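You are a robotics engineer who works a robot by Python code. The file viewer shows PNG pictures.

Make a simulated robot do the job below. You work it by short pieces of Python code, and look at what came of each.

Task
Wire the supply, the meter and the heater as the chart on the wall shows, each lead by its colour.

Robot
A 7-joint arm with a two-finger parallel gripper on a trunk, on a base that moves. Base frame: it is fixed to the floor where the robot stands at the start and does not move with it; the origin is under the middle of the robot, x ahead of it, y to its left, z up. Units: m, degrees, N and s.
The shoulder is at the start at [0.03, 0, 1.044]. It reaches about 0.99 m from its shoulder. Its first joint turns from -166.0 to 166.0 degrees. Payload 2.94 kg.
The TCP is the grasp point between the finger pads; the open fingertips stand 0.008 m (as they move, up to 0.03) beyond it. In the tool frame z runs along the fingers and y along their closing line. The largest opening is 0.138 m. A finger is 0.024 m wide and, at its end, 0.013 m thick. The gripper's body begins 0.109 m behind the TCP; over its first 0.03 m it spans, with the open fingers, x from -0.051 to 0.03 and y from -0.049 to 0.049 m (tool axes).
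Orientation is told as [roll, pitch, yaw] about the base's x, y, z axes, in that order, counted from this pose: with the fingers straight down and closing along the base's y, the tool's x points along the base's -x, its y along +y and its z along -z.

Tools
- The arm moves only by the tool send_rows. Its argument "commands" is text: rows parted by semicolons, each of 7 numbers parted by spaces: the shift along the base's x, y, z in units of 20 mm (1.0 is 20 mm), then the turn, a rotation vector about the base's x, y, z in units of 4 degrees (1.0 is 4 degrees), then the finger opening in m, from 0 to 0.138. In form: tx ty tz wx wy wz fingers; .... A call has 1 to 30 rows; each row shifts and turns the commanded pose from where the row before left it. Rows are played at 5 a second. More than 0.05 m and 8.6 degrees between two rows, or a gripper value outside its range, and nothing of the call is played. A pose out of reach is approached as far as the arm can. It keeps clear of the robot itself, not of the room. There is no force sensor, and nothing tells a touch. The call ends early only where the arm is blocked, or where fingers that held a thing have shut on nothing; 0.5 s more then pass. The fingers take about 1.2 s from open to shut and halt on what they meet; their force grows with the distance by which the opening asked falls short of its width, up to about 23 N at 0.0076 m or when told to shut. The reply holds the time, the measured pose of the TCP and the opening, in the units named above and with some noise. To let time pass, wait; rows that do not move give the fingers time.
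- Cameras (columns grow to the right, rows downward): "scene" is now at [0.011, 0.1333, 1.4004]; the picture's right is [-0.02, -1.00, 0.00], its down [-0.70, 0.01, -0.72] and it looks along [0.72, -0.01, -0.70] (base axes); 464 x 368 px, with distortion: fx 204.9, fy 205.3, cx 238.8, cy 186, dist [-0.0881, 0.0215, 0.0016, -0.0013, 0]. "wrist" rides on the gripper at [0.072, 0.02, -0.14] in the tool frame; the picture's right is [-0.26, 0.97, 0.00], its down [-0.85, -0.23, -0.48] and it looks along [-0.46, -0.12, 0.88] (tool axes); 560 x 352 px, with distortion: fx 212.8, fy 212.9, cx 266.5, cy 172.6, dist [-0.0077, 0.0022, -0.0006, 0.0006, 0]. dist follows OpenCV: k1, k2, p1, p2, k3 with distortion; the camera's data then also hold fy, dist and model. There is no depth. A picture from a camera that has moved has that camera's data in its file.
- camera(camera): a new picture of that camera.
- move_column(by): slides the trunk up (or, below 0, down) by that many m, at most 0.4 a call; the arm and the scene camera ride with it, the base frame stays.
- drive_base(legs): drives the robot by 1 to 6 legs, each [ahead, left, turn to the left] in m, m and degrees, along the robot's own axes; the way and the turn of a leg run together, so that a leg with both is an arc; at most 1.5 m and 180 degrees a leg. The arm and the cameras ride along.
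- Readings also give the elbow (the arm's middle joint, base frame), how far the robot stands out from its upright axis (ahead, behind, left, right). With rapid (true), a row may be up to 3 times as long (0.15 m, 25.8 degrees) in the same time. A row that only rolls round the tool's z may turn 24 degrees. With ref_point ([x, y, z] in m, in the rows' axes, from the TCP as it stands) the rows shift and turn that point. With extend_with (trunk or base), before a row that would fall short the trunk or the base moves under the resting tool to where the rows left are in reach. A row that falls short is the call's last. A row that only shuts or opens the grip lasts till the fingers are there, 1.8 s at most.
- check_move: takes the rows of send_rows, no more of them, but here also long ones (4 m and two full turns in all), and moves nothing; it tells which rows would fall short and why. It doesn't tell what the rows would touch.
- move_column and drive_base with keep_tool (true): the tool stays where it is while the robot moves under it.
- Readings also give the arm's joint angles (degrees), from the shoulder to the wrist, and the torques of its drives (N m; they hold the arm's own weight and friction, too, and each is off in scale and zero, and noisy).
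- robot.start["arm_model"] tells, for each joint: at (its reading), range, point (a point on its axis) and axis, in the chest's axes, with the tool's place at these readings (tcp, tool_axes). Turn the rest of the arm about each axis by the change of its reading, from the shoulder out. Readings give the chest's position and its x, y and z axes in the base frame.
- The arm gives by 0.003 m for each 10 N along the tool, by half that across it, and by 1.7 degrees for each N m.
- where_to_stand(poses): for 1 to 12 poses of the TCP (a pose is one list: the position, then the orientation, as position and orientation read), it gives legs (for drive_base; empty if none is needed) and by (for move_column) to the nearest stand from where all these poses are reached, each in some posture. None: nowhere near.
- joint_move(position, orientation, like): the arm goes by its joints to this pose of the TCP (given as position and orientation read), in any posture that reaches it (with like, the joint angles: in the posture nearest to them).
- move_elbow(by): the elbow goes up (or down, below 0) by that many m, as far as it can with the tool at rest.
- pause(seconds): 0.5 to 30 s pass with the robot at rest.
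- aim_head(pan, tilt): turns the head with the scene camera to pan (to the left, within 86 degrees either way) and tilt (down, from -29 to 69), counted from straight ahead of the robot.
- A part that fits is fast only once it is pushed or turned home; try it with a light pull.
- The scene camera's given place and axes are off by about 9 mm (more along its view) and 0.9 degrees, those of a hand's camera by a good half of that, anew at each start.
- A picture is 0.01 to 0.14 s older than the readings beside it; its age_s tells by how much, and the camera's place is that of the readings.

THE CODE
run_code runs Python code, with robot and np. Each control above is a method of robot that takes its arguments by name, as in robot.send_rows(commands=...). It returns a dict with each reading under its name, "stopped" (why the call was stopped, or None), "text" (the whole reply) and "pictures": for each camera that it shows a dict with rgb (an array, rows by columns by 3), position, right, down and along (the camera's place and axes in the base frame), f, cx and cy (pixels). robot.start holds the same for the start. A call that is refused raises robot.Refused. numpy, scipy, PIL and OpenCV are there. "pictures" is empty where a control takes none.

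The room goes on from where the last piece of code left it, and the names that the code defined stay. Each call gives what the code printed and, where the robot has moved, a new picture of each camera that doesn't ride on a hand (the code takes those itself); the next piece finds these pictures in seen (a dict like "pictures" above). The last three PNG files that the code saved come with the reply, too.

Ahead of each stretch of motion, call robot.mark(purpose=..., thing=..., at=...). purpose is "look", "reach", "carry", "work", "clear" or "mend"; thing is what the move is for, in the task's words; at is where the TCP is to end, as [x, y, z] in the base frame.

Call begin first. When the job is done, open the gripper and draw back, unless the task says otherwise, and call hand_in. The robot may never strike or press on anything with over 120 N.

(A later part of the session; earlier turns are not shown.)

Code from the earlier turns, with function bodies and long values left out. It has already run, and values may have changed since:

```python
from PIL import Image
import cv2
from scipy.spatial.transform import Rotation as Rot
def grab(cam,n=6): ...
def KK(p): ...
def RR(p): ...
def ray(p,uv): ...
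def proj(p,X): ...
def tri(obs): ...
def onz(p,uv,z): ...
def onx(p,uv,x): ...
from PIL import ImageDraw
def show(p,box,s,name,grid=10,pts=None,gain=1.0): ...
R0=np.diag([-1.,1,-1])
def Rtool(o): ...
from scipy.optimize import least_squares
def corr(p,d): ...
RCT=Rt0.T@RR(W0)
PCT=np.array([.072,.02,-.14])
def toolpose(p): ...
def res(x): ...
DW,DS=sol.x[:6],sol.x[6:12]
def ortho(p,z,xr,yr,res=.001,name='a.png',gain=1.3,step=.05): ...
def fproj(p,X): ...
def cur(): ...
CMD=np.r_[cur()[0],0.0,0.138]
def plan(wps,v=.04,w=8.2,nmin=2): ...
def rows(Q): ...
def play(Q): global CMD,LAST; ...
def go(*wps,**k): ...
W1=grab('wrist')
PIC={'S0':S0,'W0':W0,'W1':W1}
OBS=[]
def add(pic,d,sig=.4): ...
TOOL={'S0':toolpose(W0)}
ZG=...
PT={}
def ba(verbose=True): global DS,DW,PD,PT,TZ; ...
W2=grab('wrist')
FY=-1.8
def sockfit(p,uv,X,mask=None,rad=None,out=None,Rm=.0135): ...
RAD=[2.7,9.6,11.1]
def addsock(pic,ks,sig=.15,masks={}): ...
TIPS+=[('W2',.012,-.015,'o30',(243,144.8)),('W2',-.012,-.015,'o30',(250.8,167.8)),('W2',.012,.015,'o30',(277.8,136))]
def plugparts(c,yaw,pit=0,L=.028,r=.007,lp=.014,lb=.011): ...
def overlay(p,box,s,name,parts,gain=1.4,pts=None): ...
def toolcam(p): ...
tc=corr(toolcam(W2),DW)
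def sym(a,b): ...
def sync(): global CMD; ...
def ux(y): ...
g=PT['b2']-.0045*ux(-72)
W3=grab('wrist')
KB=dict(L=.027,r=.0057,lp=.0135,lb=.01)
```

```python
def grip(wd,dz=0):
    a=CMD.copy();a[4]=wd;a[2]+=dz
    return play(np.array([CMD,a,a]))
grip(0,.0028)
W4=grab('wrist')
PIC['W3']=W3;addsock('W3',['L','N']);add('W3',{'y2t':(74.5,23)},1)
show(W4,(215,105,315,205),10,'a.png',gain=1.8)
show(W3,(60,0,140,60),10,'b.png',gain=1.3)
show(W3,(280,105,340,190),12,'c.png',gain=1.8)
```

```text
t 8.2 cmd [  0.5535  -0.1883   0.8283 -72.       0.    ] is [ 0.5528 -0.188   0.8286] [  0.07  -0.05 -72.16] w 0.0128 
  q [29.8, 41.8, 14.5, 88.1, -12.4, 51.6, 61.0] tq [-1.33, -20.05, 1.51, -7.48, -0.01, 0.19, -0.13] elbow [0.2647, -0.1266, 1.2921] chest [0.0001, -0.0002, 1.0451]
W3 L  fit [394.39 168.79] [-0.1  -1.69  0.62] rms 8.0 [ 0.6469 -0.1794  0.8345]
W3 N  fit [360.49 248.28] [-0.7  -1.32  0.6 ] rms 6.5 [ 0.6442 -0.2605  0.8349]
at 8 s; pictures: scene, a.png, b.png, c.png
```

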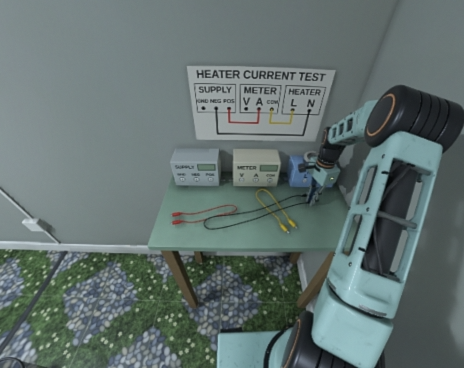

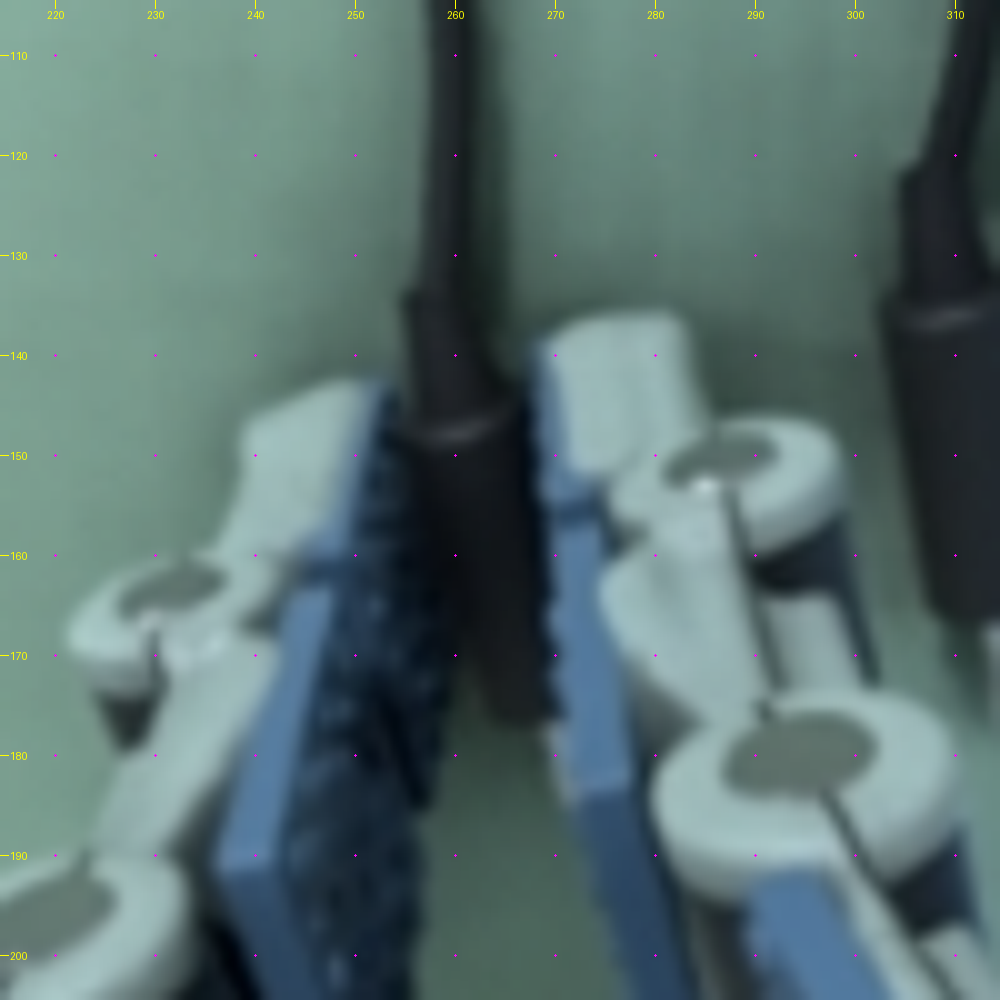

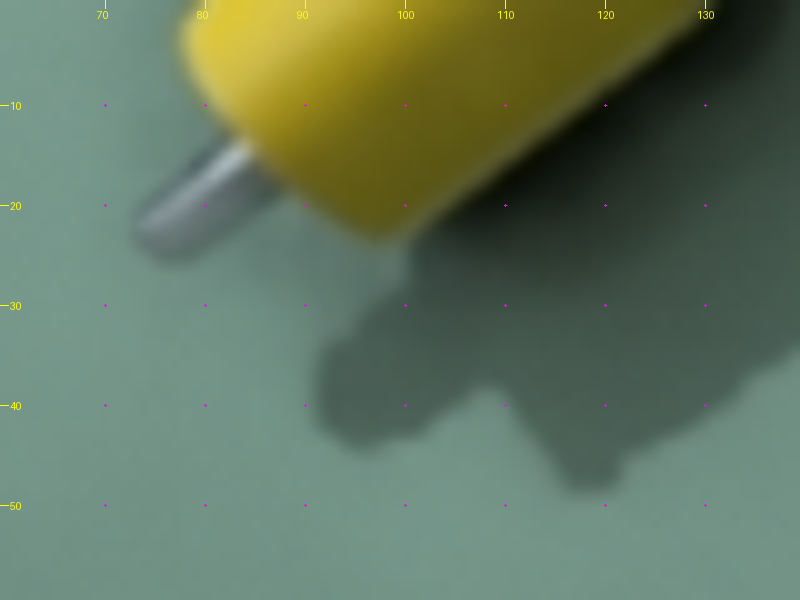

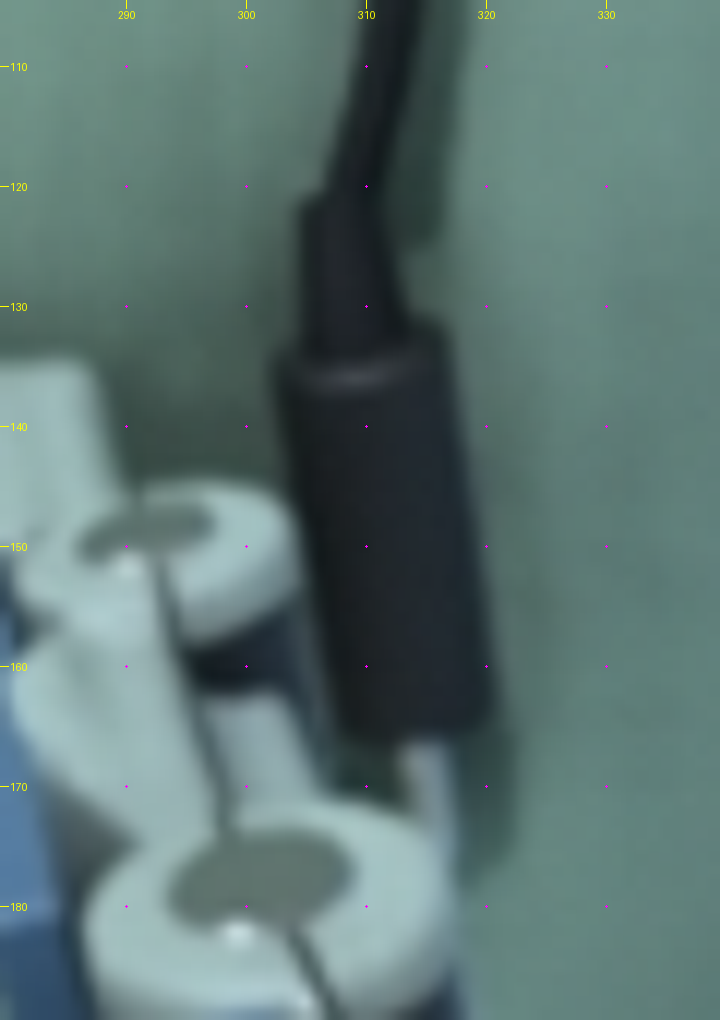

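```python
add('W3',{'y2t':(74.6,23.6)},.8);add('W2',{'y2t':(105.8,36.7)},.6);add('W3',{'b1':(311.8,149),'b2':(265.0,159.7)},.5)
PIC['W4']=W4;addsock('W4',['L','N'])
TIPS+=[('W3',.012,-.0096,'o20',(248.6,143.2)),('W3',.012,.0096,'o20',(272,137.5))]
ba();print(PD)
```

```text
W4 L  fit [394.89 169.35] [-0.71 -1.1   0.62] rms 7.8 [ 0.6468 -0.18    0.8351]
W4 N  fit [360.68 249.12] [-1.45 -1.    0.61] rms 5.7 [ 0.6442 -0.2612  0.8352]
S0 rms 0.25 {}
W0 rms 0.13 {}
W1 rms 0.14 {}
W2 rms 0.14 {}
W3 rms 0.18 {}
W4 rms 0.04 {}
cost 21.42030892264601 DW [ 0.0021  0.0017 -0.0004 -0.0047 -0.     -0.0123] +- [0.0004 0.0006 0.0009 0.002  0.0019 0.0028] 
DS [ 0.0025 -0.0094 -0.0073  0.0093  0.0214 -0.003 ] {'o138': np.float64(0.008134636252642677), 'o20': np.float64(0.02821272750383972), 'o30': np.float64(0.0289180685797411), 'o50': np.float64(0.029955927261552457)}
A [0.6511 0.0308 0.8382] [0.0011 0.0007 0.0017]
COM [ 0.6495 -0.0289  0.8381] [0.001  0.0007 0.0017]
GND [0.6607 0.34   0.8381] [0.002  0.0011 0.0017]
L [ 0.6474 -0.18    0.8341] [0.001  0.0008 0.0018]
N [ 0.6448 -0.2614  0.8342] [0.001  0.0016 0.0018]
NEG [0.6594 0.2801 0.8381] [0.0019 0.001  0.0017]
POS [0.657  0.2204 0.8382] [0.0017 0.0009 0.0017]
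V [0.6528 0.0905 0.8381] [0.0012 0.0008 0.0016]
b1 [ 0.593  -0.1803  0.8037] [0.0006 0.0008 0.0016]
b2 [ 0.5543 -0.1926  0.8037] [0.0004 0.0008 0.0016]
d1 [0.6496 0.0185 0.8874] [0.0019 0.0008 0.0025]
d2 [0.6496 0.0187 0.9187] [0.0017 0.0008 0.0022]
d3 [ 0.6478 -0.0517  0.9187] [0.0017 0.001  0.0022]
d4 [ 0.6477 -0.052   0.8874] [0.0019 0.0011 0.0025]
mBLt [0.7512 0.1228 0.9267] [0.0035 0.0019 0.0022]
mBRt [ 0.7461 -0.0664  0.9268] [0.0034 0.0026 0.0022]
mFLb [0.6546 0.1246 0.8001] [0.0017 0.0011 0.0024]
mFLt [0.6547 0.125  0.9267] [0.0019 0.0012 0.0021]
mFRb [ 0.6492 -0.0621  0.8002] [0.0016 0.0012 0.0024]
mFRt [ 0.6492 -0.0621  0.9266] [0.0018 0.0014 0.0021]
r1 [0.4993 0.3426 0.8037] [0.0022 0.0015 0.0016]
r2 [0.462  0.3348 0.8037] [0.002  0.0015 0.0016]
sFLb [0.6631 0.373  0.8002] [0.0028 0.0015 0.0024]
sFLt [0.663  0.3731 0.9266] [0.0028 0.0015 0.0022]
sFRb [0.657  0.1872 0.8002] [0.0025 0.0013 0.0024]
sFRt [0.6569 0.1871 0.9266] [0.0025 0.0013 0.0022]
y1 [ 0.4286 -0.0552  0.8037] [0.0009 0.0009 0.0016]
y2 [ 0.4486 -0.0894  0.8036] [0.0007 0.0005 0.0015]
y2t [ 0.4256 -0.1024  0.8037] [0.0011 0.0005 0.0019]
{'W0': array([ 0.    ,  0.    ,  0.    ,  0.    ,  0.0004, -0.0001]), 'W1': array([-0.0001,  0.0001,  0.    , -0.0003, -0.0006,  0.0002]), 'W2': array([-0.0002, -0.    , -0.0001,  0.    , -0.0005, -0.0002]), 'W3': array([ 0.0001,  0.0002,  0.    , -0.0003,  0.0002,  0.0004]), 'W4': array([ 0.0001, -0.0003,  0.    ,  0.0004,  0.0002, -0.0003])}
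at 8 s; pictures: none, as the robot has not moved
```

```python
uy=lambda y:ux(y+90)
t=PT['N']-.056*ux(FY)+.015*uy(FY)
e=PT['N']-.0185*ux(FY)
robot.mark(purpose='carry',thing='black lead plug to heater N',at=[e[0],e[1],.859])
go([.555,-.195,.858,-62,0],[t[0],t[1],.860,FY,0],v=.025)
W5=grab('wrist')
show(W5,(0,0,560,352),2.5,'a.png',grid=20,gain=1.2,pts=fproj(corr(W5,DW),[PT['L'],PT['N'],PT['b1'],PT['COM']]))
show(W5,(215,115,315,225),10,'b.png',gain=1.6,pts=fproj(corr(W5,DW),[PT['N']]))
```

```text
t 10.9 cmd [ 0.5893 -0.2447  0.86   -1.8     0.    ] is [ 0.5881 -0.2445  0.8601] [ 0.04  0.08 -1.91] w 0.0128 
  q [40.6, 49.9, 29.7, 71.6, -24.6, 64.8, -7.3] tq [-0.76, -22.21, 3.04, -7.83, -0.21, 0.0, -0.19] elbow [0.2674, -0.179, 1.2541] chest [-0.0007, 0.0001, 1.0436]
at 11 s; pictures: scene, a.png, b.png
```

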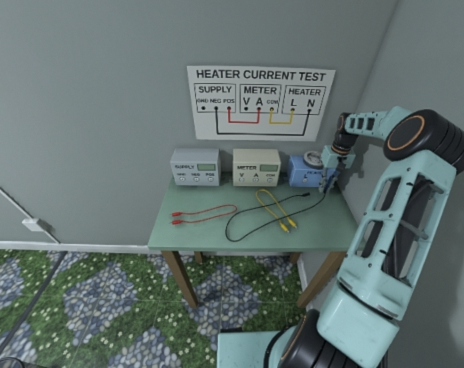

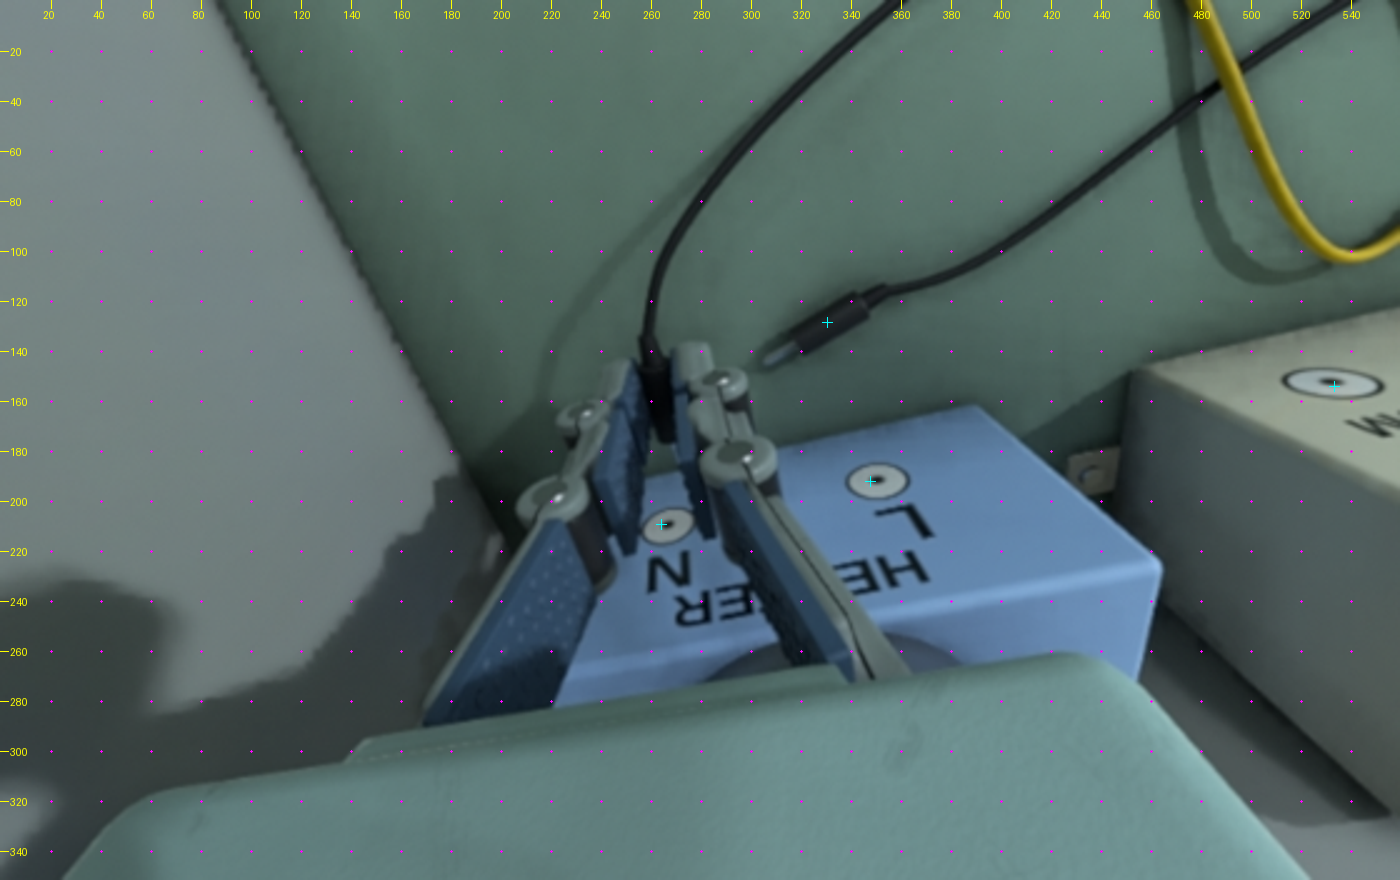

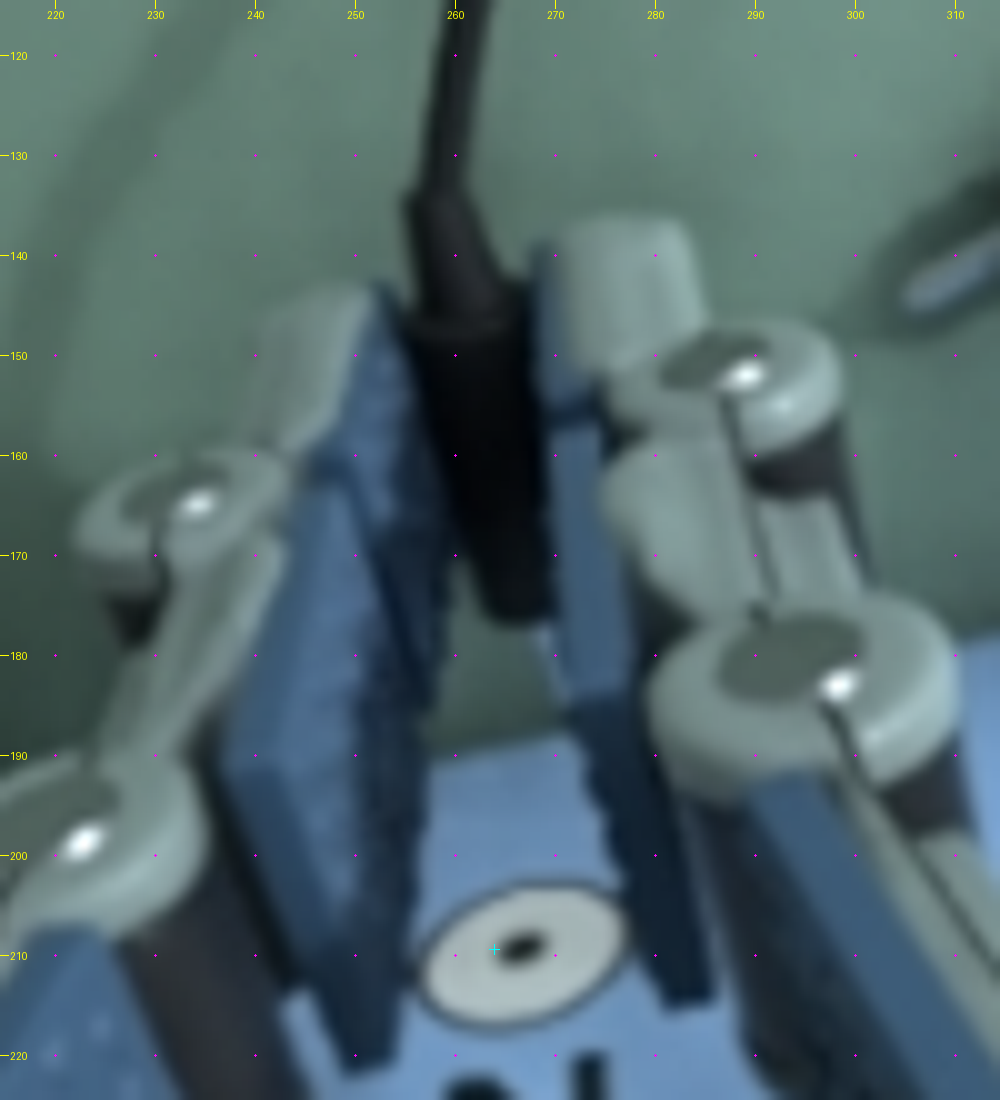

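```python
PIC['W5']=W5
addsock('W5',{'L':(350.5,191.6),'N':(266.6,209.6),'COM':(532.5,152.5)},masks={'N':lambda U,V:(U>257.5)&(U<275)})
show(W5,(295,100,365,155),14,'a.png',gain=1.6)
add('W5',{'b1':(331.0,128.2)},.5)
ba();print(PD)
```

```text
W5 L  fit [350.41 191.72] [-0.13  0.15  0.57] rms 6.7 [ 0.6474 -0.1775  0.8343]
W5 N  fit [266.77 209.69] [0.18 0.2  0.55] rms 4.6 [ 0.6448 -0.2586  0.8355]
W5 COM  fit [531.82 152.64] [-0.51 -0.    0.69] rms 5.5 [ 0.6495 -0.0277  0.8357]
S0 rms 0.24 {}
W0 rms 0.14 {}
W1 rms 0.15 {}
W2 rms 0.15 {}
W3 rms 0.19 {}
W4 rms 0.05 {}
W5 rms 0.15 {'N': [-0.1, -0.4]}
cost 30.525284997998384 DW [ 0.0017  0.0016 -0.0006 -0.0044  0.0018 -0.0106] +- [0.0004 0.0006 0.0009 0.0017 0.0016 0.0023] 
DS [ 0.0028 -0.0095 -0.0072  0.0091  0.0206 -0.0031] {'o138': np.float64(0.008140167659080154), 'o20': np.float64(0.02861654220744942), 'o30': np.float64(0.0292509902243372), 'o50': np.float64(0.03024169592337475)}
A [0.6515 0.0311 0.8374] [0.0006 0.0005 0.0012]
COM [ 0.6494 -0.0287  0.8373] [0.0005 0.0005 0.0011]
GND [0.6617 0.3407 0.8373] [0.0014 0.0008 0.0012]
L [ 0.6452 -0.1786  0.8376] [0.0004 0.0003 0.0011]
N [ 0.6427 -0.2583  0.8377] [0.0005 0.0004 0.0011]
NEG [0.6603 0.2807 0.8373] [0.0013 0.0008 0.0012]
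POS [0.6577 0.2209 0.8373] [0.0012 0.0008 0.0012]
V [0.6533 0.091  0.8374] [0.0006 0.0006 0.0011]
b1 [ 0.5929 -0.1801  0.804 ] [0.0005 0.0005 0.0013]
b2 [ 0.5541 -0.1923  0.8039] [0.0004 0.0007 0.0014]
d1 [0.6499 0.0187 0.8866] [0.0017 0.0007 0.0024]
d2 [0.6499 0.0189 0.9181] [0.0015 0.0007 0.002 ]
d3 [ 0.6479 -0.0517  0.9181] [0.0016 0.0009 0.002 ]
d4 [ 0.6479 -0.052   0.8866] [0.0018 0.001  0.0024]
mBLt [0.7514 0.123  0.9264] [0.0034 0.0018 0.0021]
mBRt [ 0.7458 -0.0661  0.9265] [0.0033 0.0026 0.0021]
mFLb [0.6548 0.125  0.7997] [0.0015 0.001  0.0022]
mFLt [0.6549 0.1253 0.9263] [0.0016 0.0011 0.0019]
mFRb [ 0.6492 -0.0618  0.7998] [0.0015 0.0011 0.0022]
mFRt [ 0.6491 -0.0619  0.9263] [0.0016 0.0013 0.0019]
r1 [0.4993 0.3431 0.8039] [0.0019 0.0015 0.0014]
r2 [0.462  0.3354 0.8039] [0.0018 0.0014 0.0014]
sFLb [0.6638 0.3736 0.7998] [0.0024 0.0014 0.0022]
sFLt [0.6637 0.3737 0.9262] [0.0024 0.0013 0.002 ]
sFRb [0.6573 0.1876 0.7998] [0.0022 0.0013 0.0022]
sFRt [0.6572 0.1875 0.9262] [0.0022 0.0012 0.002 ]
y1 [ 0.4283 -0.0547  0.8039] [0.0009 0.0009 0.0013]
y2 [ 0.4484 -0.089   0.8037] [0.0007 0.0005 0.0013]
y2t [ 0.4252 -0.1021  0.8032] [0.0011 0.0005 0.0018]
{'W0': array([ 0.    ,  0.    ,  0.    , -0.0001,  0.0004, -0.0003]), 'W1': array([-0.0002, -0.    ,  0.0001,  0.0001, -0.0018, -0.0003]), 'W2': array([-0.0005, -0.0001,  0.    ,  0.0003, -0.0007, -0.0004]), 'W3': array([ 0.0002,  0.0004, -0.0001, -0.0004,  0.0004,  0.0004]), 'W4': array([ 0.0002, -0.0002, -0.0001,  0.0002,  0.0004, -0.0003]), 'W5': array([-0.0001,  0.0001,  0.    , -0.    , -0.0001,  0.0018])}
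at 11 s; pictures: a.png
```

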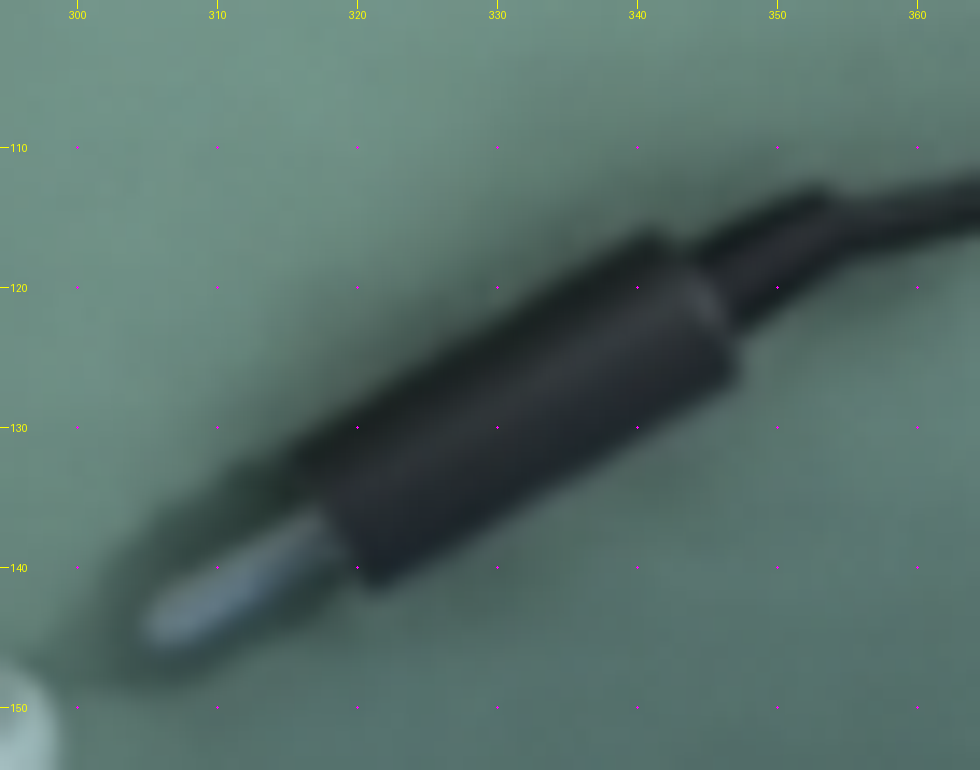

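```python
add('W5',{'b1':(331.1,128.8)},.4)
sol=ba(False);print(PT['b1'],PT['b2'])
KB=dict(L=.028,r=.0064,lp=.0135,lb=.01)
def inhand(p,c,dy=0,pit=0):
    P,R=toolpose(p);return [P+(q@R0+c)@R.T for q in plugparts(np.zeros(3),dy,pit,**KB)]
P,R=toolpose(W4);c=(PT['b2']-P)@R;print(c)
c[1]=0
overlay(W5,(240,125,295,195),16,'a.png',inhand(W5,c),gain=2)
overlay(W4,(240,125,295,195),16,'b.png',inhand(W4,c),gain=2)
P,R=toolpose(W5);print((onx(corr(W5,DW),(266.77,209.69),PT['N'][0])),PT['N'])
```

```text
S0 rms 0.24 {}
W0 rms 0.14 {}
W1 rms 0.17 {}
W2 rms 0.15 {}
W3 rms 0.19 {}
W4 rms 0.05 {}
W5 rms 0.16 {'N': [-0.1, -0.3]}
cost 31.018306712249288 DW [ 0.0017  0.0016 -0.0006 -0.0044  0.0019 -0.0107] +- [0.0004 0.0006 0.0009 0.0017 0.0016 0.0023] 
DS [ 0.0029 -0.0095 -0.0072  0.0091  0.0205 -0.0033] {'o138': np.float64(0.008142174937761154), 'o20': np.float64(0.028686723951165744), 'o30': np.float64(0.02931413638534074), 'o50': np.float64(0.03029604165771408)}
A [0.6515 0.0312 0.8374] [0.0006 0.0005 0.0012]
COM [ 0.6494 -0.0286  0.8373] [0.0005 0.0005 0.0011]
GND [0.6617 0.3407 0.8374] [0.0014 0.0008 0.0012]
L [ 0.6453 -0.1785  0.8375] [0.0004 0.0003 0.0011]
N [ 0.6427 -0.2583  0.8376] [0.0005 0.0004 0.0011]
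NEG [0.6602 0.2807 0.8374] [0.0013 0.0008 0.0012]
POS [0.6577 0.2209 0.8374] [0.0012 0.0008 0.0012]
V [0.6532 0.091  0.8374] [0.0007 0.0006 0.0012]
[ 0.5931 -0.18    0.8042] [ 0.5542 -0.1922  0.8041]
[-0.0044 -0.      0.0246]
[ 0.6427 -0.2581  0.8381] [ 0.6427 -0.2583  0.8376]
at 11 s; pictures: a.png, b.png
```

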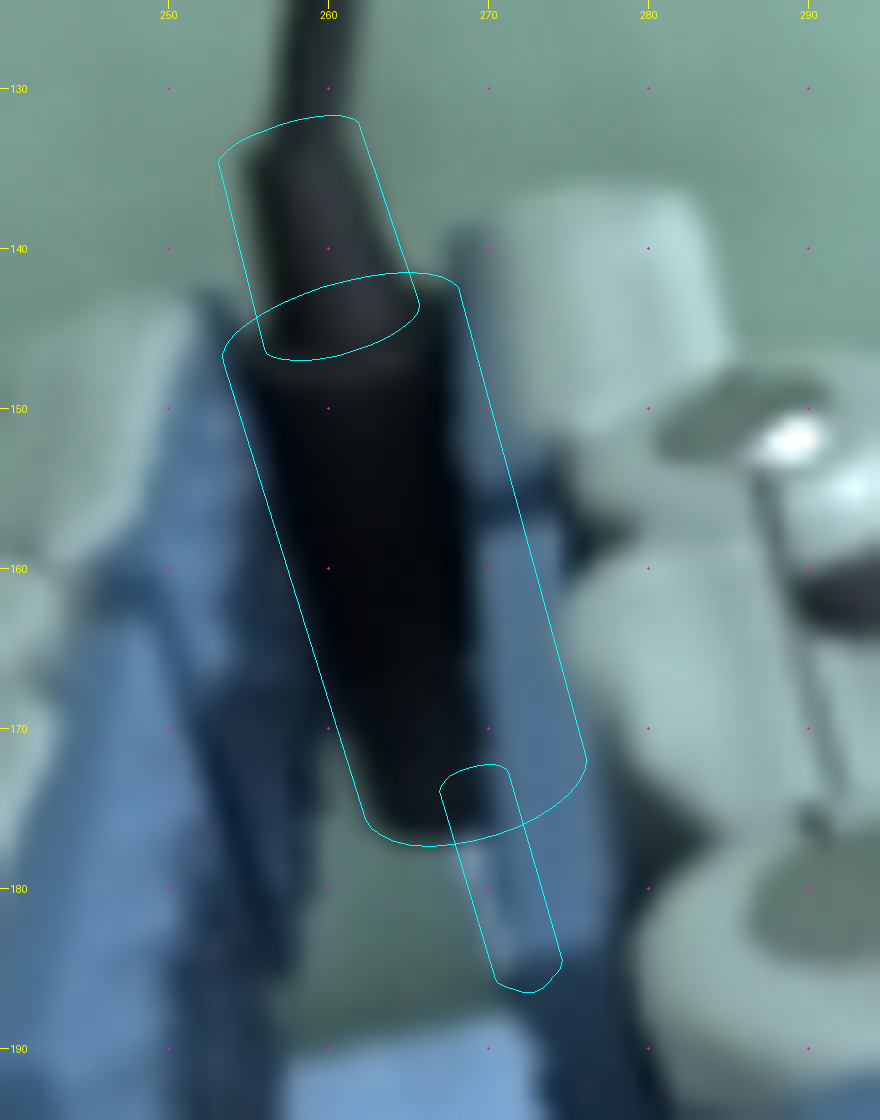

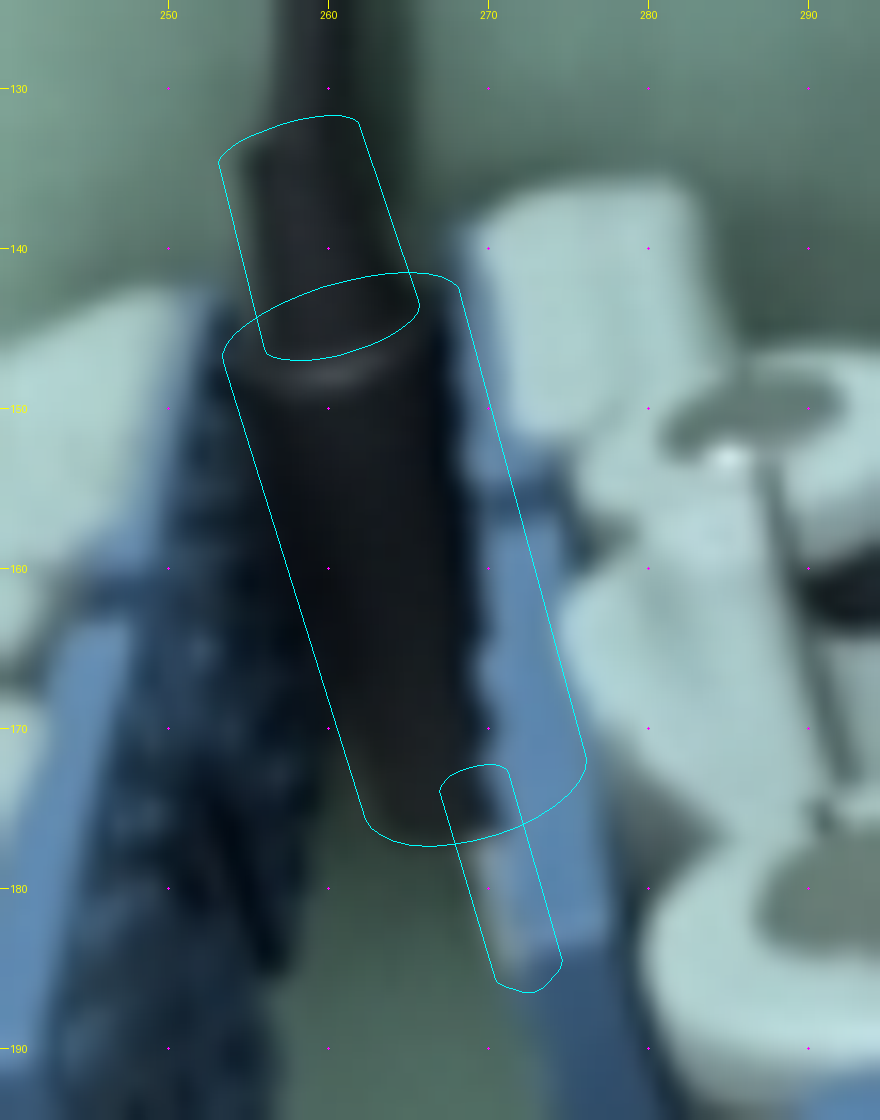

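```python
def rel(sock,c):
    p=robot.camera(camera='wrist')['pictures']['wrist'];P,R=toolpose(p)
    tip=P+R@(c+[-.0275,0,0]);d=tip-sock
    r=np.array([d@ux(FY),d@uy(FY),d[2]]);print('  tip rel. socket (in, left, up) mm',np.round(r*1e3,1));return r
def tgt(sock,c,depth): 
    t=sock+(depth-.0275+c[0])*ux(FY)-c[1]*uy(FY);t[2]+=c[2];return t
SK=np.array([.6427,-.2582,.8378])
go([*tgt(SK,c,-.008),FY,0],[*tgt(SK,c,-.003),FY,0],v=.012)
rel(SK,c)
W6=grab('wrist')
overlay(W6,(235,135,305,215),14,'a.png',inhand(W6,c),gain=1.6,pts=fproj(corr(W6,DW),[SK]))
PIC['W6']=W6;addsock('W6',['L'])
```

```text
t 12.2 cmd [ 0.6078 -0.2571  0.8624 -1.8     0.    ] is [ 0.6076 -0.2574  0.8625] [ 0.12  0.06 -1.49] w 0.0128 
  q [39.0, 53.4, 29.2, 64.1, -24.8, 68.4, -9.3] tq [-0.83, -22.43, 3.07, -7.24, -0.19, -0.02, -0.1] elbow [0.277, -0.1773, 1.2361] chest [-0.0007, 0.0001, 1.0436]
  tip rel. socket (in, left, up) mm [-3.2 -0.   0.1]
W6 L  fit [360.69 171.17] [-1.29  1.75  0.65] rms 4.3 [ 0.6453 -0.1798  0.8393]
at 12 s; pictures: scene, a.png
```

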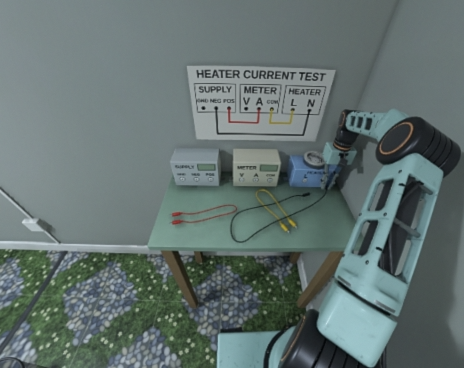

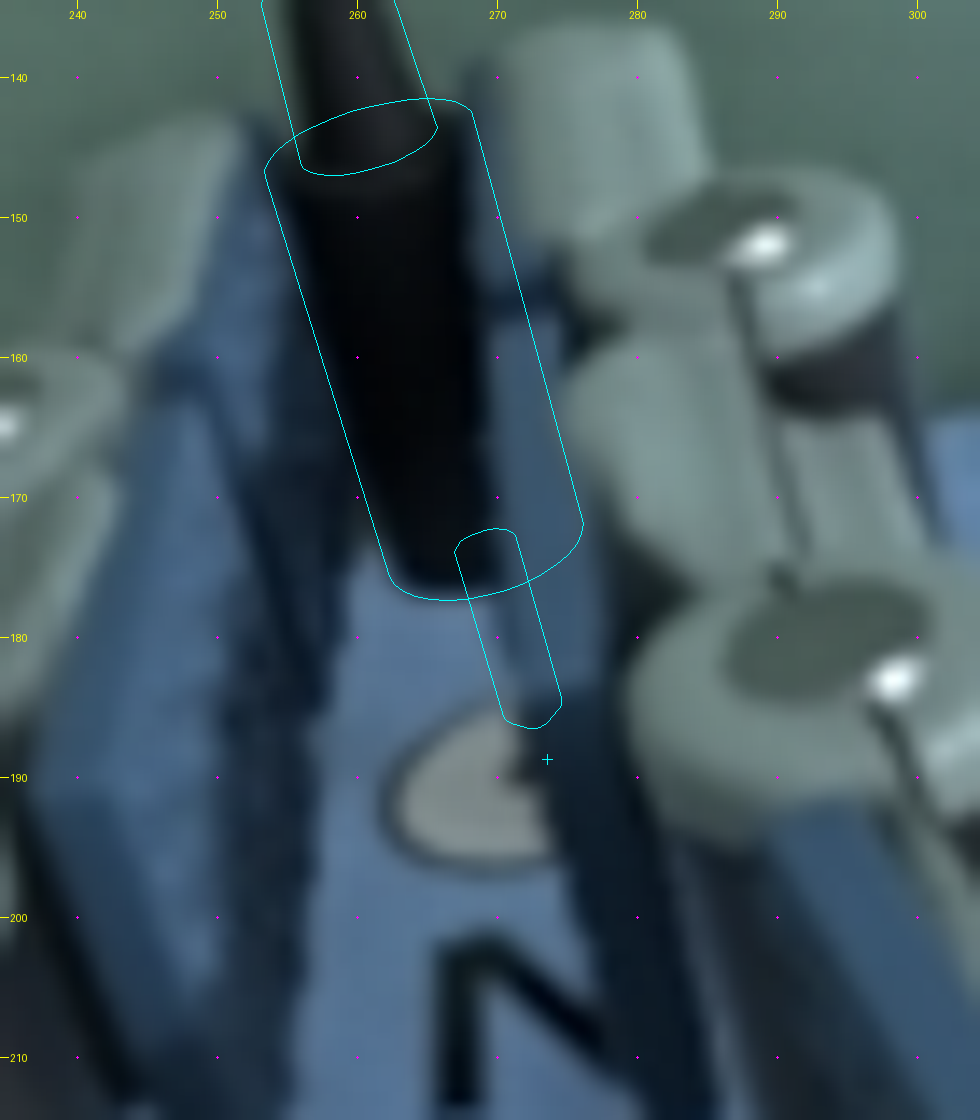

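```python
gapmask=lambda U,V:(U<270.2+(V-185)*.27)&(U>259)
addsock('W6',['N'],.25,masks={'N':gapmask})
show(W6,(0,0,560,352),2.5,'a.png',grid=20,gain=1.2,pts=fproj(corr(W6,DW),[PT['L'],PT['N'],PT['b1'],PT['COM']]))
overlay(W6,(300,80,370,135),14,'b.png',plugparts(PT['b1'],-71.5,**KB),gain=1.6)
overlay(W5,(295,100,365,155),14,'c.png',plugparts(PT['b1'],-71.5,**KB),gain=1.6)
```

```text
W6 N  fit [272.98 189.71] [-0.56  1.51  0.63] rms 2.7 [ 0.6427 -0.2589  0.8391]
at 12 s; pictures: a.png, b.png, c.png
```

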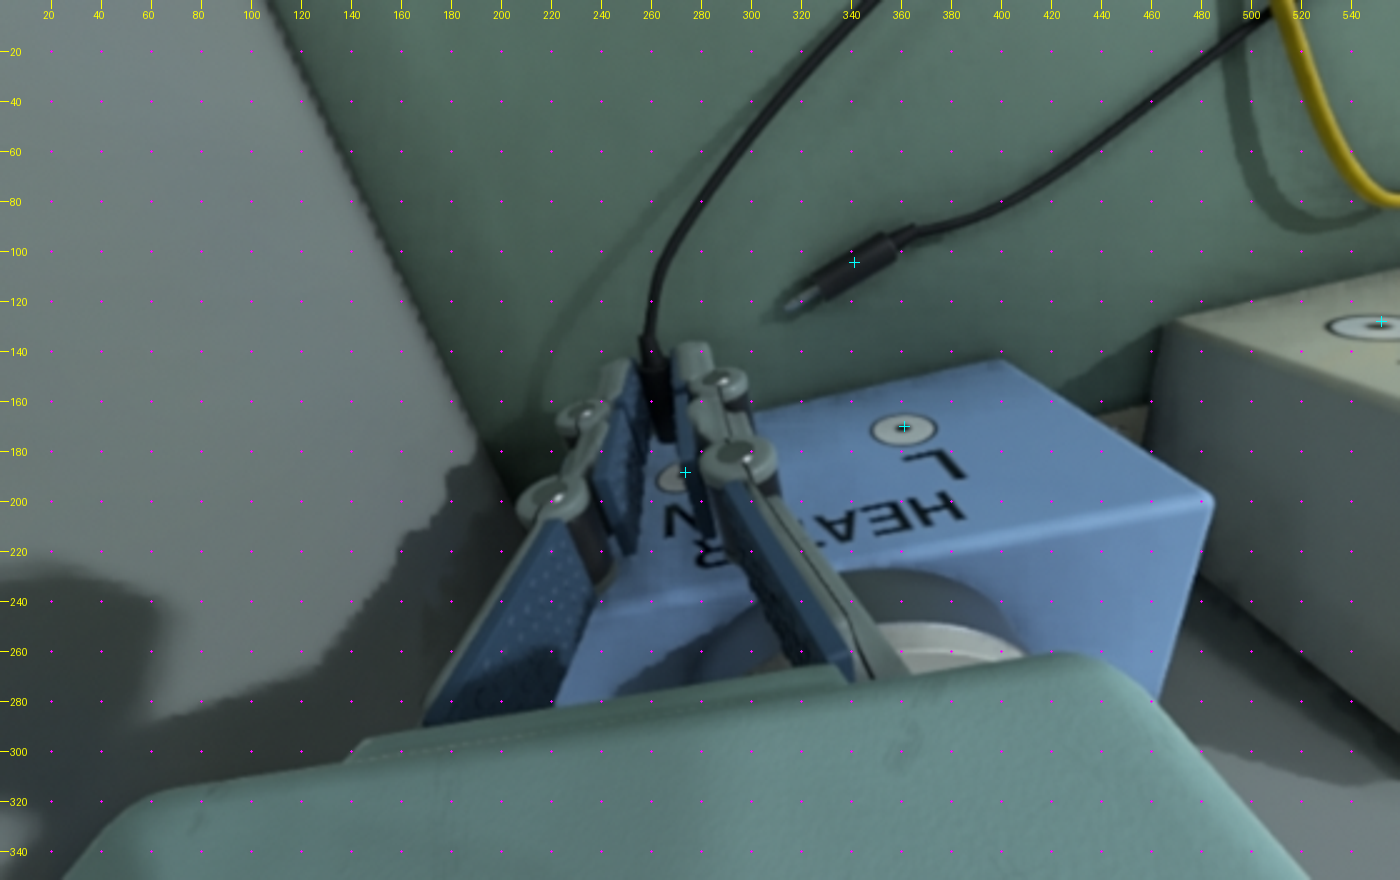

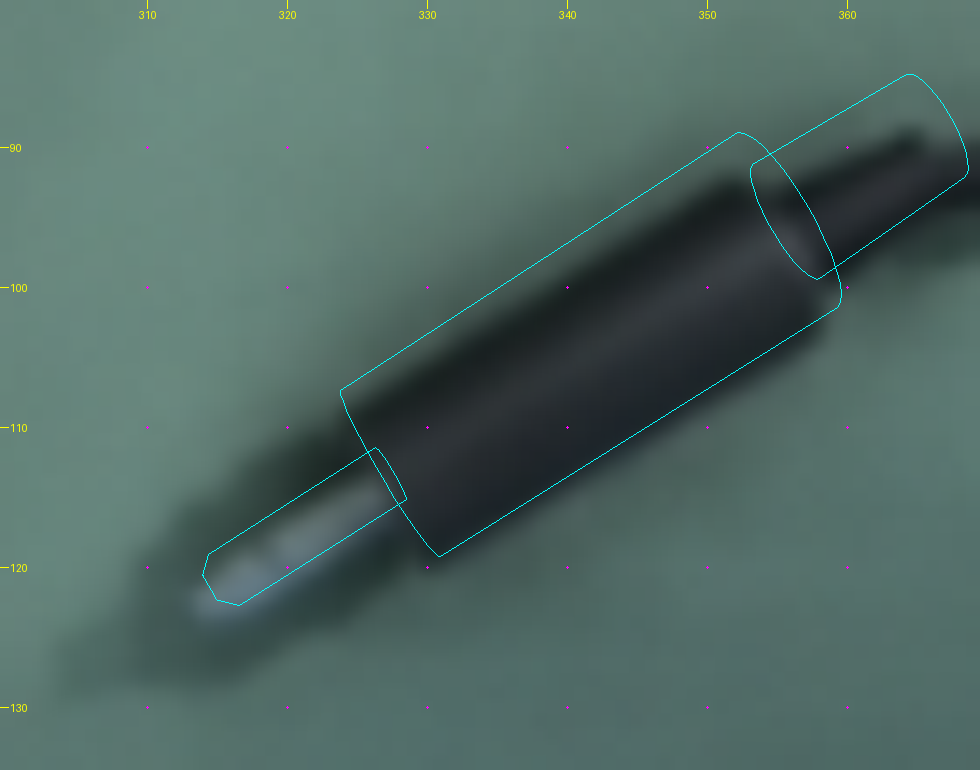

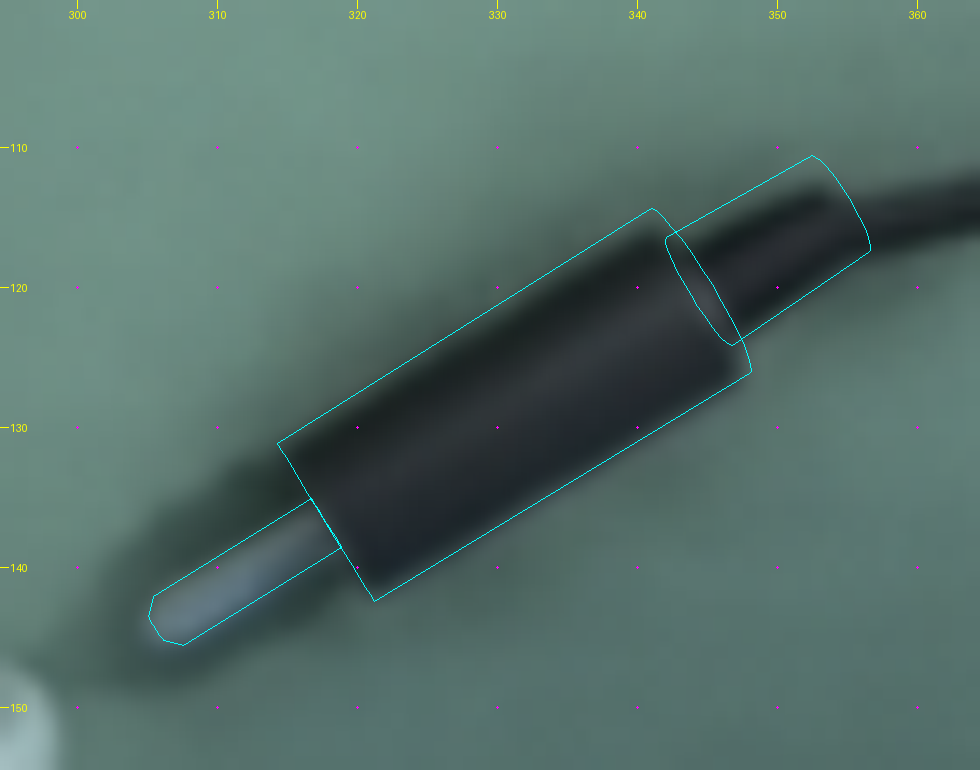

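```python
import inspect
add('W6',{'b1':(341.0,106.0)},.4);addsock('W6',['COM'],.25)
SOCK=['GND','NEG','POS','V','A','COM','L','N']
ZG[0]=(SOCK,.0001)
def ba(verbose=False):
    global DW,DS,PT,TZ,PD
    nm=sorted({o[1] for o in OBS});tz=sorted({t[3] for t in TIPS});pn=[k for k in PIC if k[0]=='W']
    X0=[]
    for k in nm:
        ob=[(corr(PIC[o[0]],DW if o[0][0]=='W' else DS),o[2]) for o in OBS if o[1]==k]
        X0.append(PT[k] if k in PT else tri(ob)[0] if len(ob)>1 else onz(*ob[0],.804))
    by={p:([nm.index(o[1]) for o in OBS if o[0]==p],np.array([o[2] for o in OBS if o[0]==p]),np.array([o[3] for o in OBS if o[0]==p])) for p in PIC}
    n1=12+len(tz);n2=n1+6*len(pn)
    def res(x,det=False):
        dw,ds=x[:6],x[6:12];Z=dict(zip(tz,x[12:n1]));pd=dict(zip(pn,x[n1:n2].reshape(-1,6)));A=x[n2:].reshape(-1,3);X=dict(zip(nm,A));r=[]
        C={k:corr(p,dw+pd[k] if k[0]=='W' else ds) for k,p in PIC.items()}
        for p,(i,uv,sg) in by.items():
            if not i:continue
            e=fproj(C[p],A[i])-uv;r+=list((e/sg[:,None]).ravel())
            if det:print(p,'rms %.2f'%np.sqrt((e**2).mean()),{nm[j]:np.round(q,1).tolist() for j,q,s in zip(i,e,sg) if abs(q).max()>2*s},end='; ')
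        for p,a,b,k,uv in TIPS:
            P,R=TOOL[p] if p in TOOL else toolpose(PIC[p]);e=fproj(corr(PIC[p],dw) if p[0]=='W' else C[p],P+R@[a,b,Z[k]])[0]-uv;r+=list(e/.7)
        r+=list(dw[:3]/.003)+list(dw[3:]/.006)+list(ds[:3]/.007)+list(ds[3:]/.012)+[(Z['o138']-.008)/.0007]
        for k in pn:r+=list(pd[k][:3]/.0005)+list(pd[k][3:]/.0018)
        for g,s in ZG:
            z=np.array([X[k][2] for k in g if k in X]);r+=list((z-z.mean())/s)
        S=np.array([X[k] for k in SOCK]);r+=list((S[:,0]-np.polyval(np.polyfit(S[:,1],S[:,0],1),S[:,1]))/.0003)
        d=np.diff(S[:,1])[[0,1,3,4]];r+=list((d-d.mean())/.0001)
        for b in('sFL','sFR','mFL','mFR'): r+=list((X[b+'b']-X[b+'t'])[:2]/.001)
        return np.array(r)
    sol=least_squares(res,np.r_[DW,DS,[TZ.get(k,.028) for k in tz],np.ravel([PD.get(k,np.zeros(6)) for k in pn]),np.ravel(X0)],loss='soft_l1',f_scale=2,x_scale=.01,max_nfev=12)
    x=sol.x;DW,DS=x[:6],x[6:12];TZ=dict(zip(tz,x[12:n1]));PT=dict(zip(nm,x[n2:].reshape(-1,3)));PD=dict(zip(pn,x[n1:n2].reshape(-1,6)))
    Cv=np.linalg.pinv(sol.jac.T@sol.jac);sd=np.sqrt(np.diag(Cv))
    res(x,True);print('\ncost',sol.cost,'DW',DW)
    i,j=n2+3*nm.index('N')+2,n2+3*nm.index('b1')+2;print('dz',x[i]-x[j],np.sqrt(Cv[i,i]+Cv[j,j]-2*Cv[i,j]))
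    for k,s in zip(nm,sd[n2:].reshape(-1,3)):
        if verbose or k.isupper() or k[0] in 'bry':print(k,PT[k],s)
ba();print(PD)
def truetool(k):
    c=corr(PIC[k],DW+PD[k]);t=corr(toolcam(PIC[k]),DW);R=RR(c)@RR(t).T;return c['position']-R@t['position'],R
P,R=truetool('W4');c=(PT['b2']-P)@R;print(c)
def trel(k,sock,c):
    P,R=truetool(k);d=P+R@(c+[-.0275,0,0])-PT[sock];r=np.array([d@ux(FY),d@uy(FY),d[2]]);print('  seen tip rel. socket (in, left, up) mm',np.round(r*1e3,1));return r
c[1]=0;trel('W6','N',c)
```

```text
W6 COM  fit [554.45 127.49] [ 2.04 -0.34  0.6 ] rms 18.3 [ 0.6495 -0.0266  0.8369]
S0 rms 0.23 {}; W0 rms 0.14 {}; W1 rms 0.19 {}; W2 rms 0.10 {}; W3 rms 0.16 {}; W4 rms 0.02 {}; W5 rms 0.16 {}; W6 rms 0.34 {'COM': [-0.2, 0.6]}; 
cost 41.09419536045108 DW [ 0.0022  0.0017 -0.0005 -0.0038 -0.     -0.0101]
dz 0.03321890723101384 0.0007032254216653751
A [0.6516 0.0312 0.8372] [0.0007 0.0006 0.0011]
COM [ 0.6496 -0.0286  0.8372] [0.0006 0.0005 0.0011]
GND [0.6607 0.3407 0.8372] [0.0014 0.0008 0.0011]
L [ 0.6459 -0.1789  0.8372] [0.0005 0.0005 0.0011]
N [ 0.6432 -0.2588  0.8372] [0.0005 0.0006 0.0011]
NEG [0.659  0.2809 0.8372] [0.0012 0.0007 0.0011]
POS [0.6572 0.2211 0.8372] [0.0011 0.0007 0.0011]
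V [0.6534 0.091  0.8372] [0.0008 0.0006 0.0011]
b1 [ 0.5937 -0.1802  0.804 ] [0.0005 0.0005 0.0012]
b2 [ 0.5545 -0.1924  0.8039] [0.0005 0.0006 0.0013]
r1 [0.4986 0.343  0.8039] [0.0019 0.0015 0.0013]
r2 [0.4613 0.3352 0.8039] [0.0018 0.0014 0.0013]
y1 [ 0.4285 -0.0547  0.804 ] [0.0009 0.0009 0.0013]
y2 [ 0.4486 -0.089   0.8037] [0.0007 0.0006 0.0013]
y2t [ 0.4253 -0.102   0.8028] [0.0011 0.0006 0.0019]
{'W0': array([ 0.0002, -0.    ,  0.0001,  0.0001,  0.0011, -0.0029]), 'W1': array([-0.0002, -0.0001,  0.    , -0.0005, -0.0006, -0.0014]), 'W2': array([-0.0003, -0.    , -0.0001, -0.    , -0.0006, -0.0012]), 'W3': array([ 0.0004,  0.0004, -0.0001, -0.0005,  0.0009,  0.0013]), 'W4': array([ 0.0003, -0.0001, -0.0001,  0.    ,  0.0009, -0.0006]), 'W5': array([-0.0008,  0.0002, -0.0004,  0.0002,  0.0013,  0.0022]), 'W6': array([ 0.0008, -0.0006,  0.0005,  0.001 , -0.003 ,  0.0024])}
[-0.0047 -0.0003  0.0248]
  seen tip rel. socket (in, left, up) mm [-3.8  0.9 -0.4]
at 12 s; pictures: none, as the robot has not moved
```

```python
OBS[:]=[o for o in OBS if not(o[0]=='W6' and o[1]=='COM')]
def step(i,l=0,u=0,wd=None): 
    return [*(CMD[:3]+i*ux(FY)+l*uy(FY)+[0,0,u]),CMD[3],CMD[4] if wd is None else wd]
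robot.mark(purpose='work',thing='black lead plug into heater N',at=step(.018,-.0007,.0004)[:3])
go(step(.002,-.0007,.0004),step(.009,-.0007,.0004),v=.005)
rel(PT['N'],c)
W7=grab('wrist');PIC['W7']=W7;addsock('W7',['L'])
overlay(W7,(235,125,305,205),14,'a.png',inhand(W7,c),gain=1.6,pts=fproj(corr(W7,DW),[PT['N']]))
```

```text
t 13.2 cmd [ 0.6168 -0.2581  0.8628 -1.8     0.    ] is [ 0.6151 -0.2585  0.8622] [ 0.21  0.21 -1.52] w 0.0128 
  q [38.1, 54.9, 29.0, 61.0, -24.8, 69.9, -9.7] tq [-1.66, -23.57, 3.26, -9.21, -0.24, -0.74, -0.08] elbow [0.2866, -0.1797, 1.2261] chest [-0.0009, 0.0002, 1.0436]
  tip rel. socket (in, left, up) mm [ 4.  -0.3  0.1]
W7 L  fit [361.36 164.27] [-1.12  2.31  0.63] rms 4.4 [ 0.6458 -0.18    0.8395]
at 13 s; pictures: scene, a.png
```

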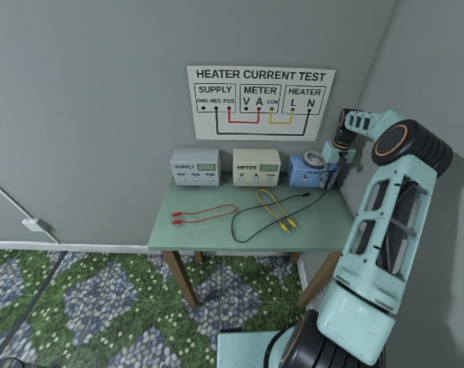

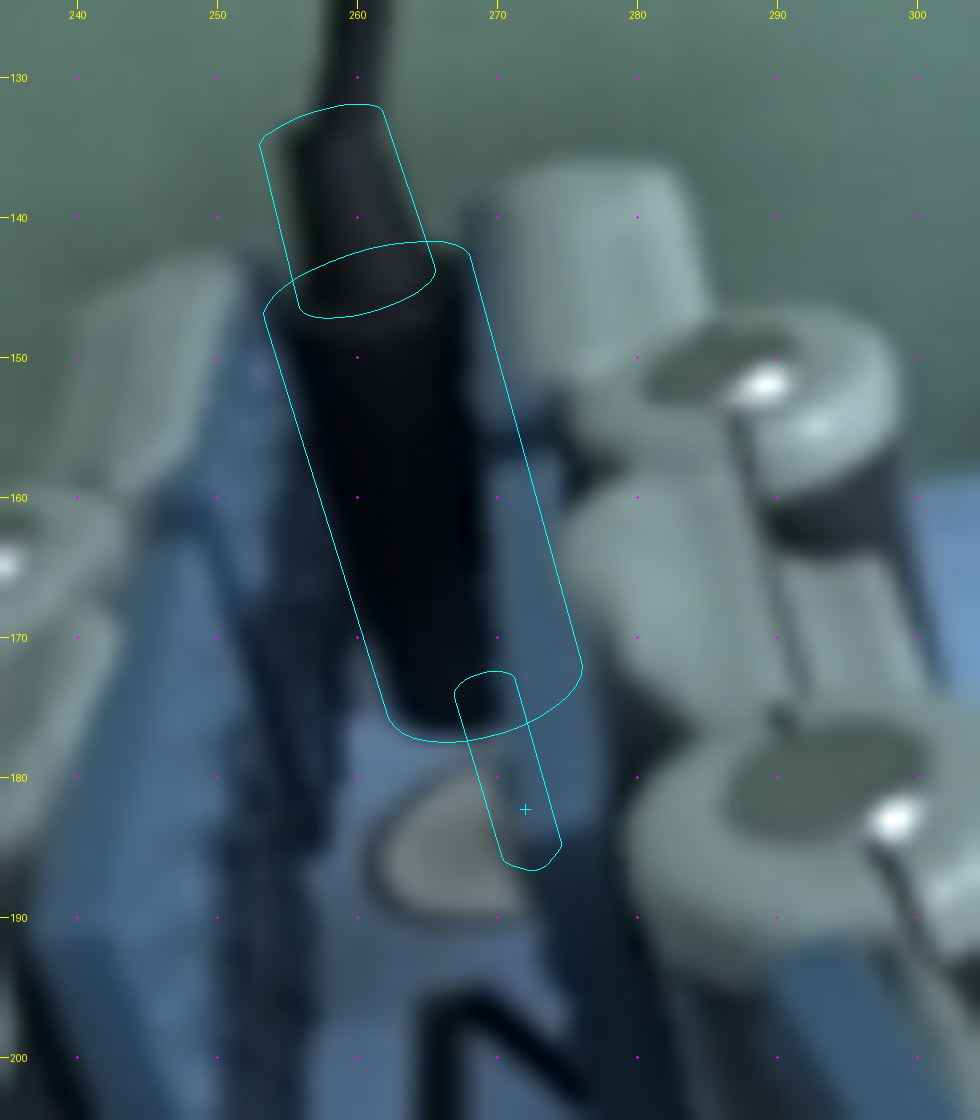

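```python
go(step(.006),v=.004)
rel(PT['N'],c)
def look(name='a.png',sock=None,gain=1.6):
    p=grab('wrist',4);overlay(p,(235,125,305,205),12,name,inhand(p,c),gain=gain,pts=None if sock is None else fproj(corr(p,DW),[PT[sock]]));return p
W8=look(sock='N');sockfit(W8,fproj(corr(W8,DW),PT['L'])[0],PT['L'],rad=RAD)
```

```text
t 14.3 cmd [ 0.6228 -0.2583  0.8628 -1.8     0.    ] is [ 0.6199 -0.2582  0.8624] [ 0.3   0.5  -1.42] w 0.0128 
  q [37.3, 56.0, 28.8, 58.8, -24.9, 71.2, -10.0] tq [-1.91, -24.5, 4.22, -10.39, -0.14, -1.94, -0.07] elbow [0.2914, -0.179, 1.2216] chest [-0.0012, 0.0002, 1.0436]
  tip rel. socket (in, left, up) mm [8.6 0.2 0.1]
  fit [361.17 159.28] [-0.35  1.89  0.61] rms 4.9 [ 0.6458 -0.1793  0.8391]
at 14 s; pictures: scene, a.png
```

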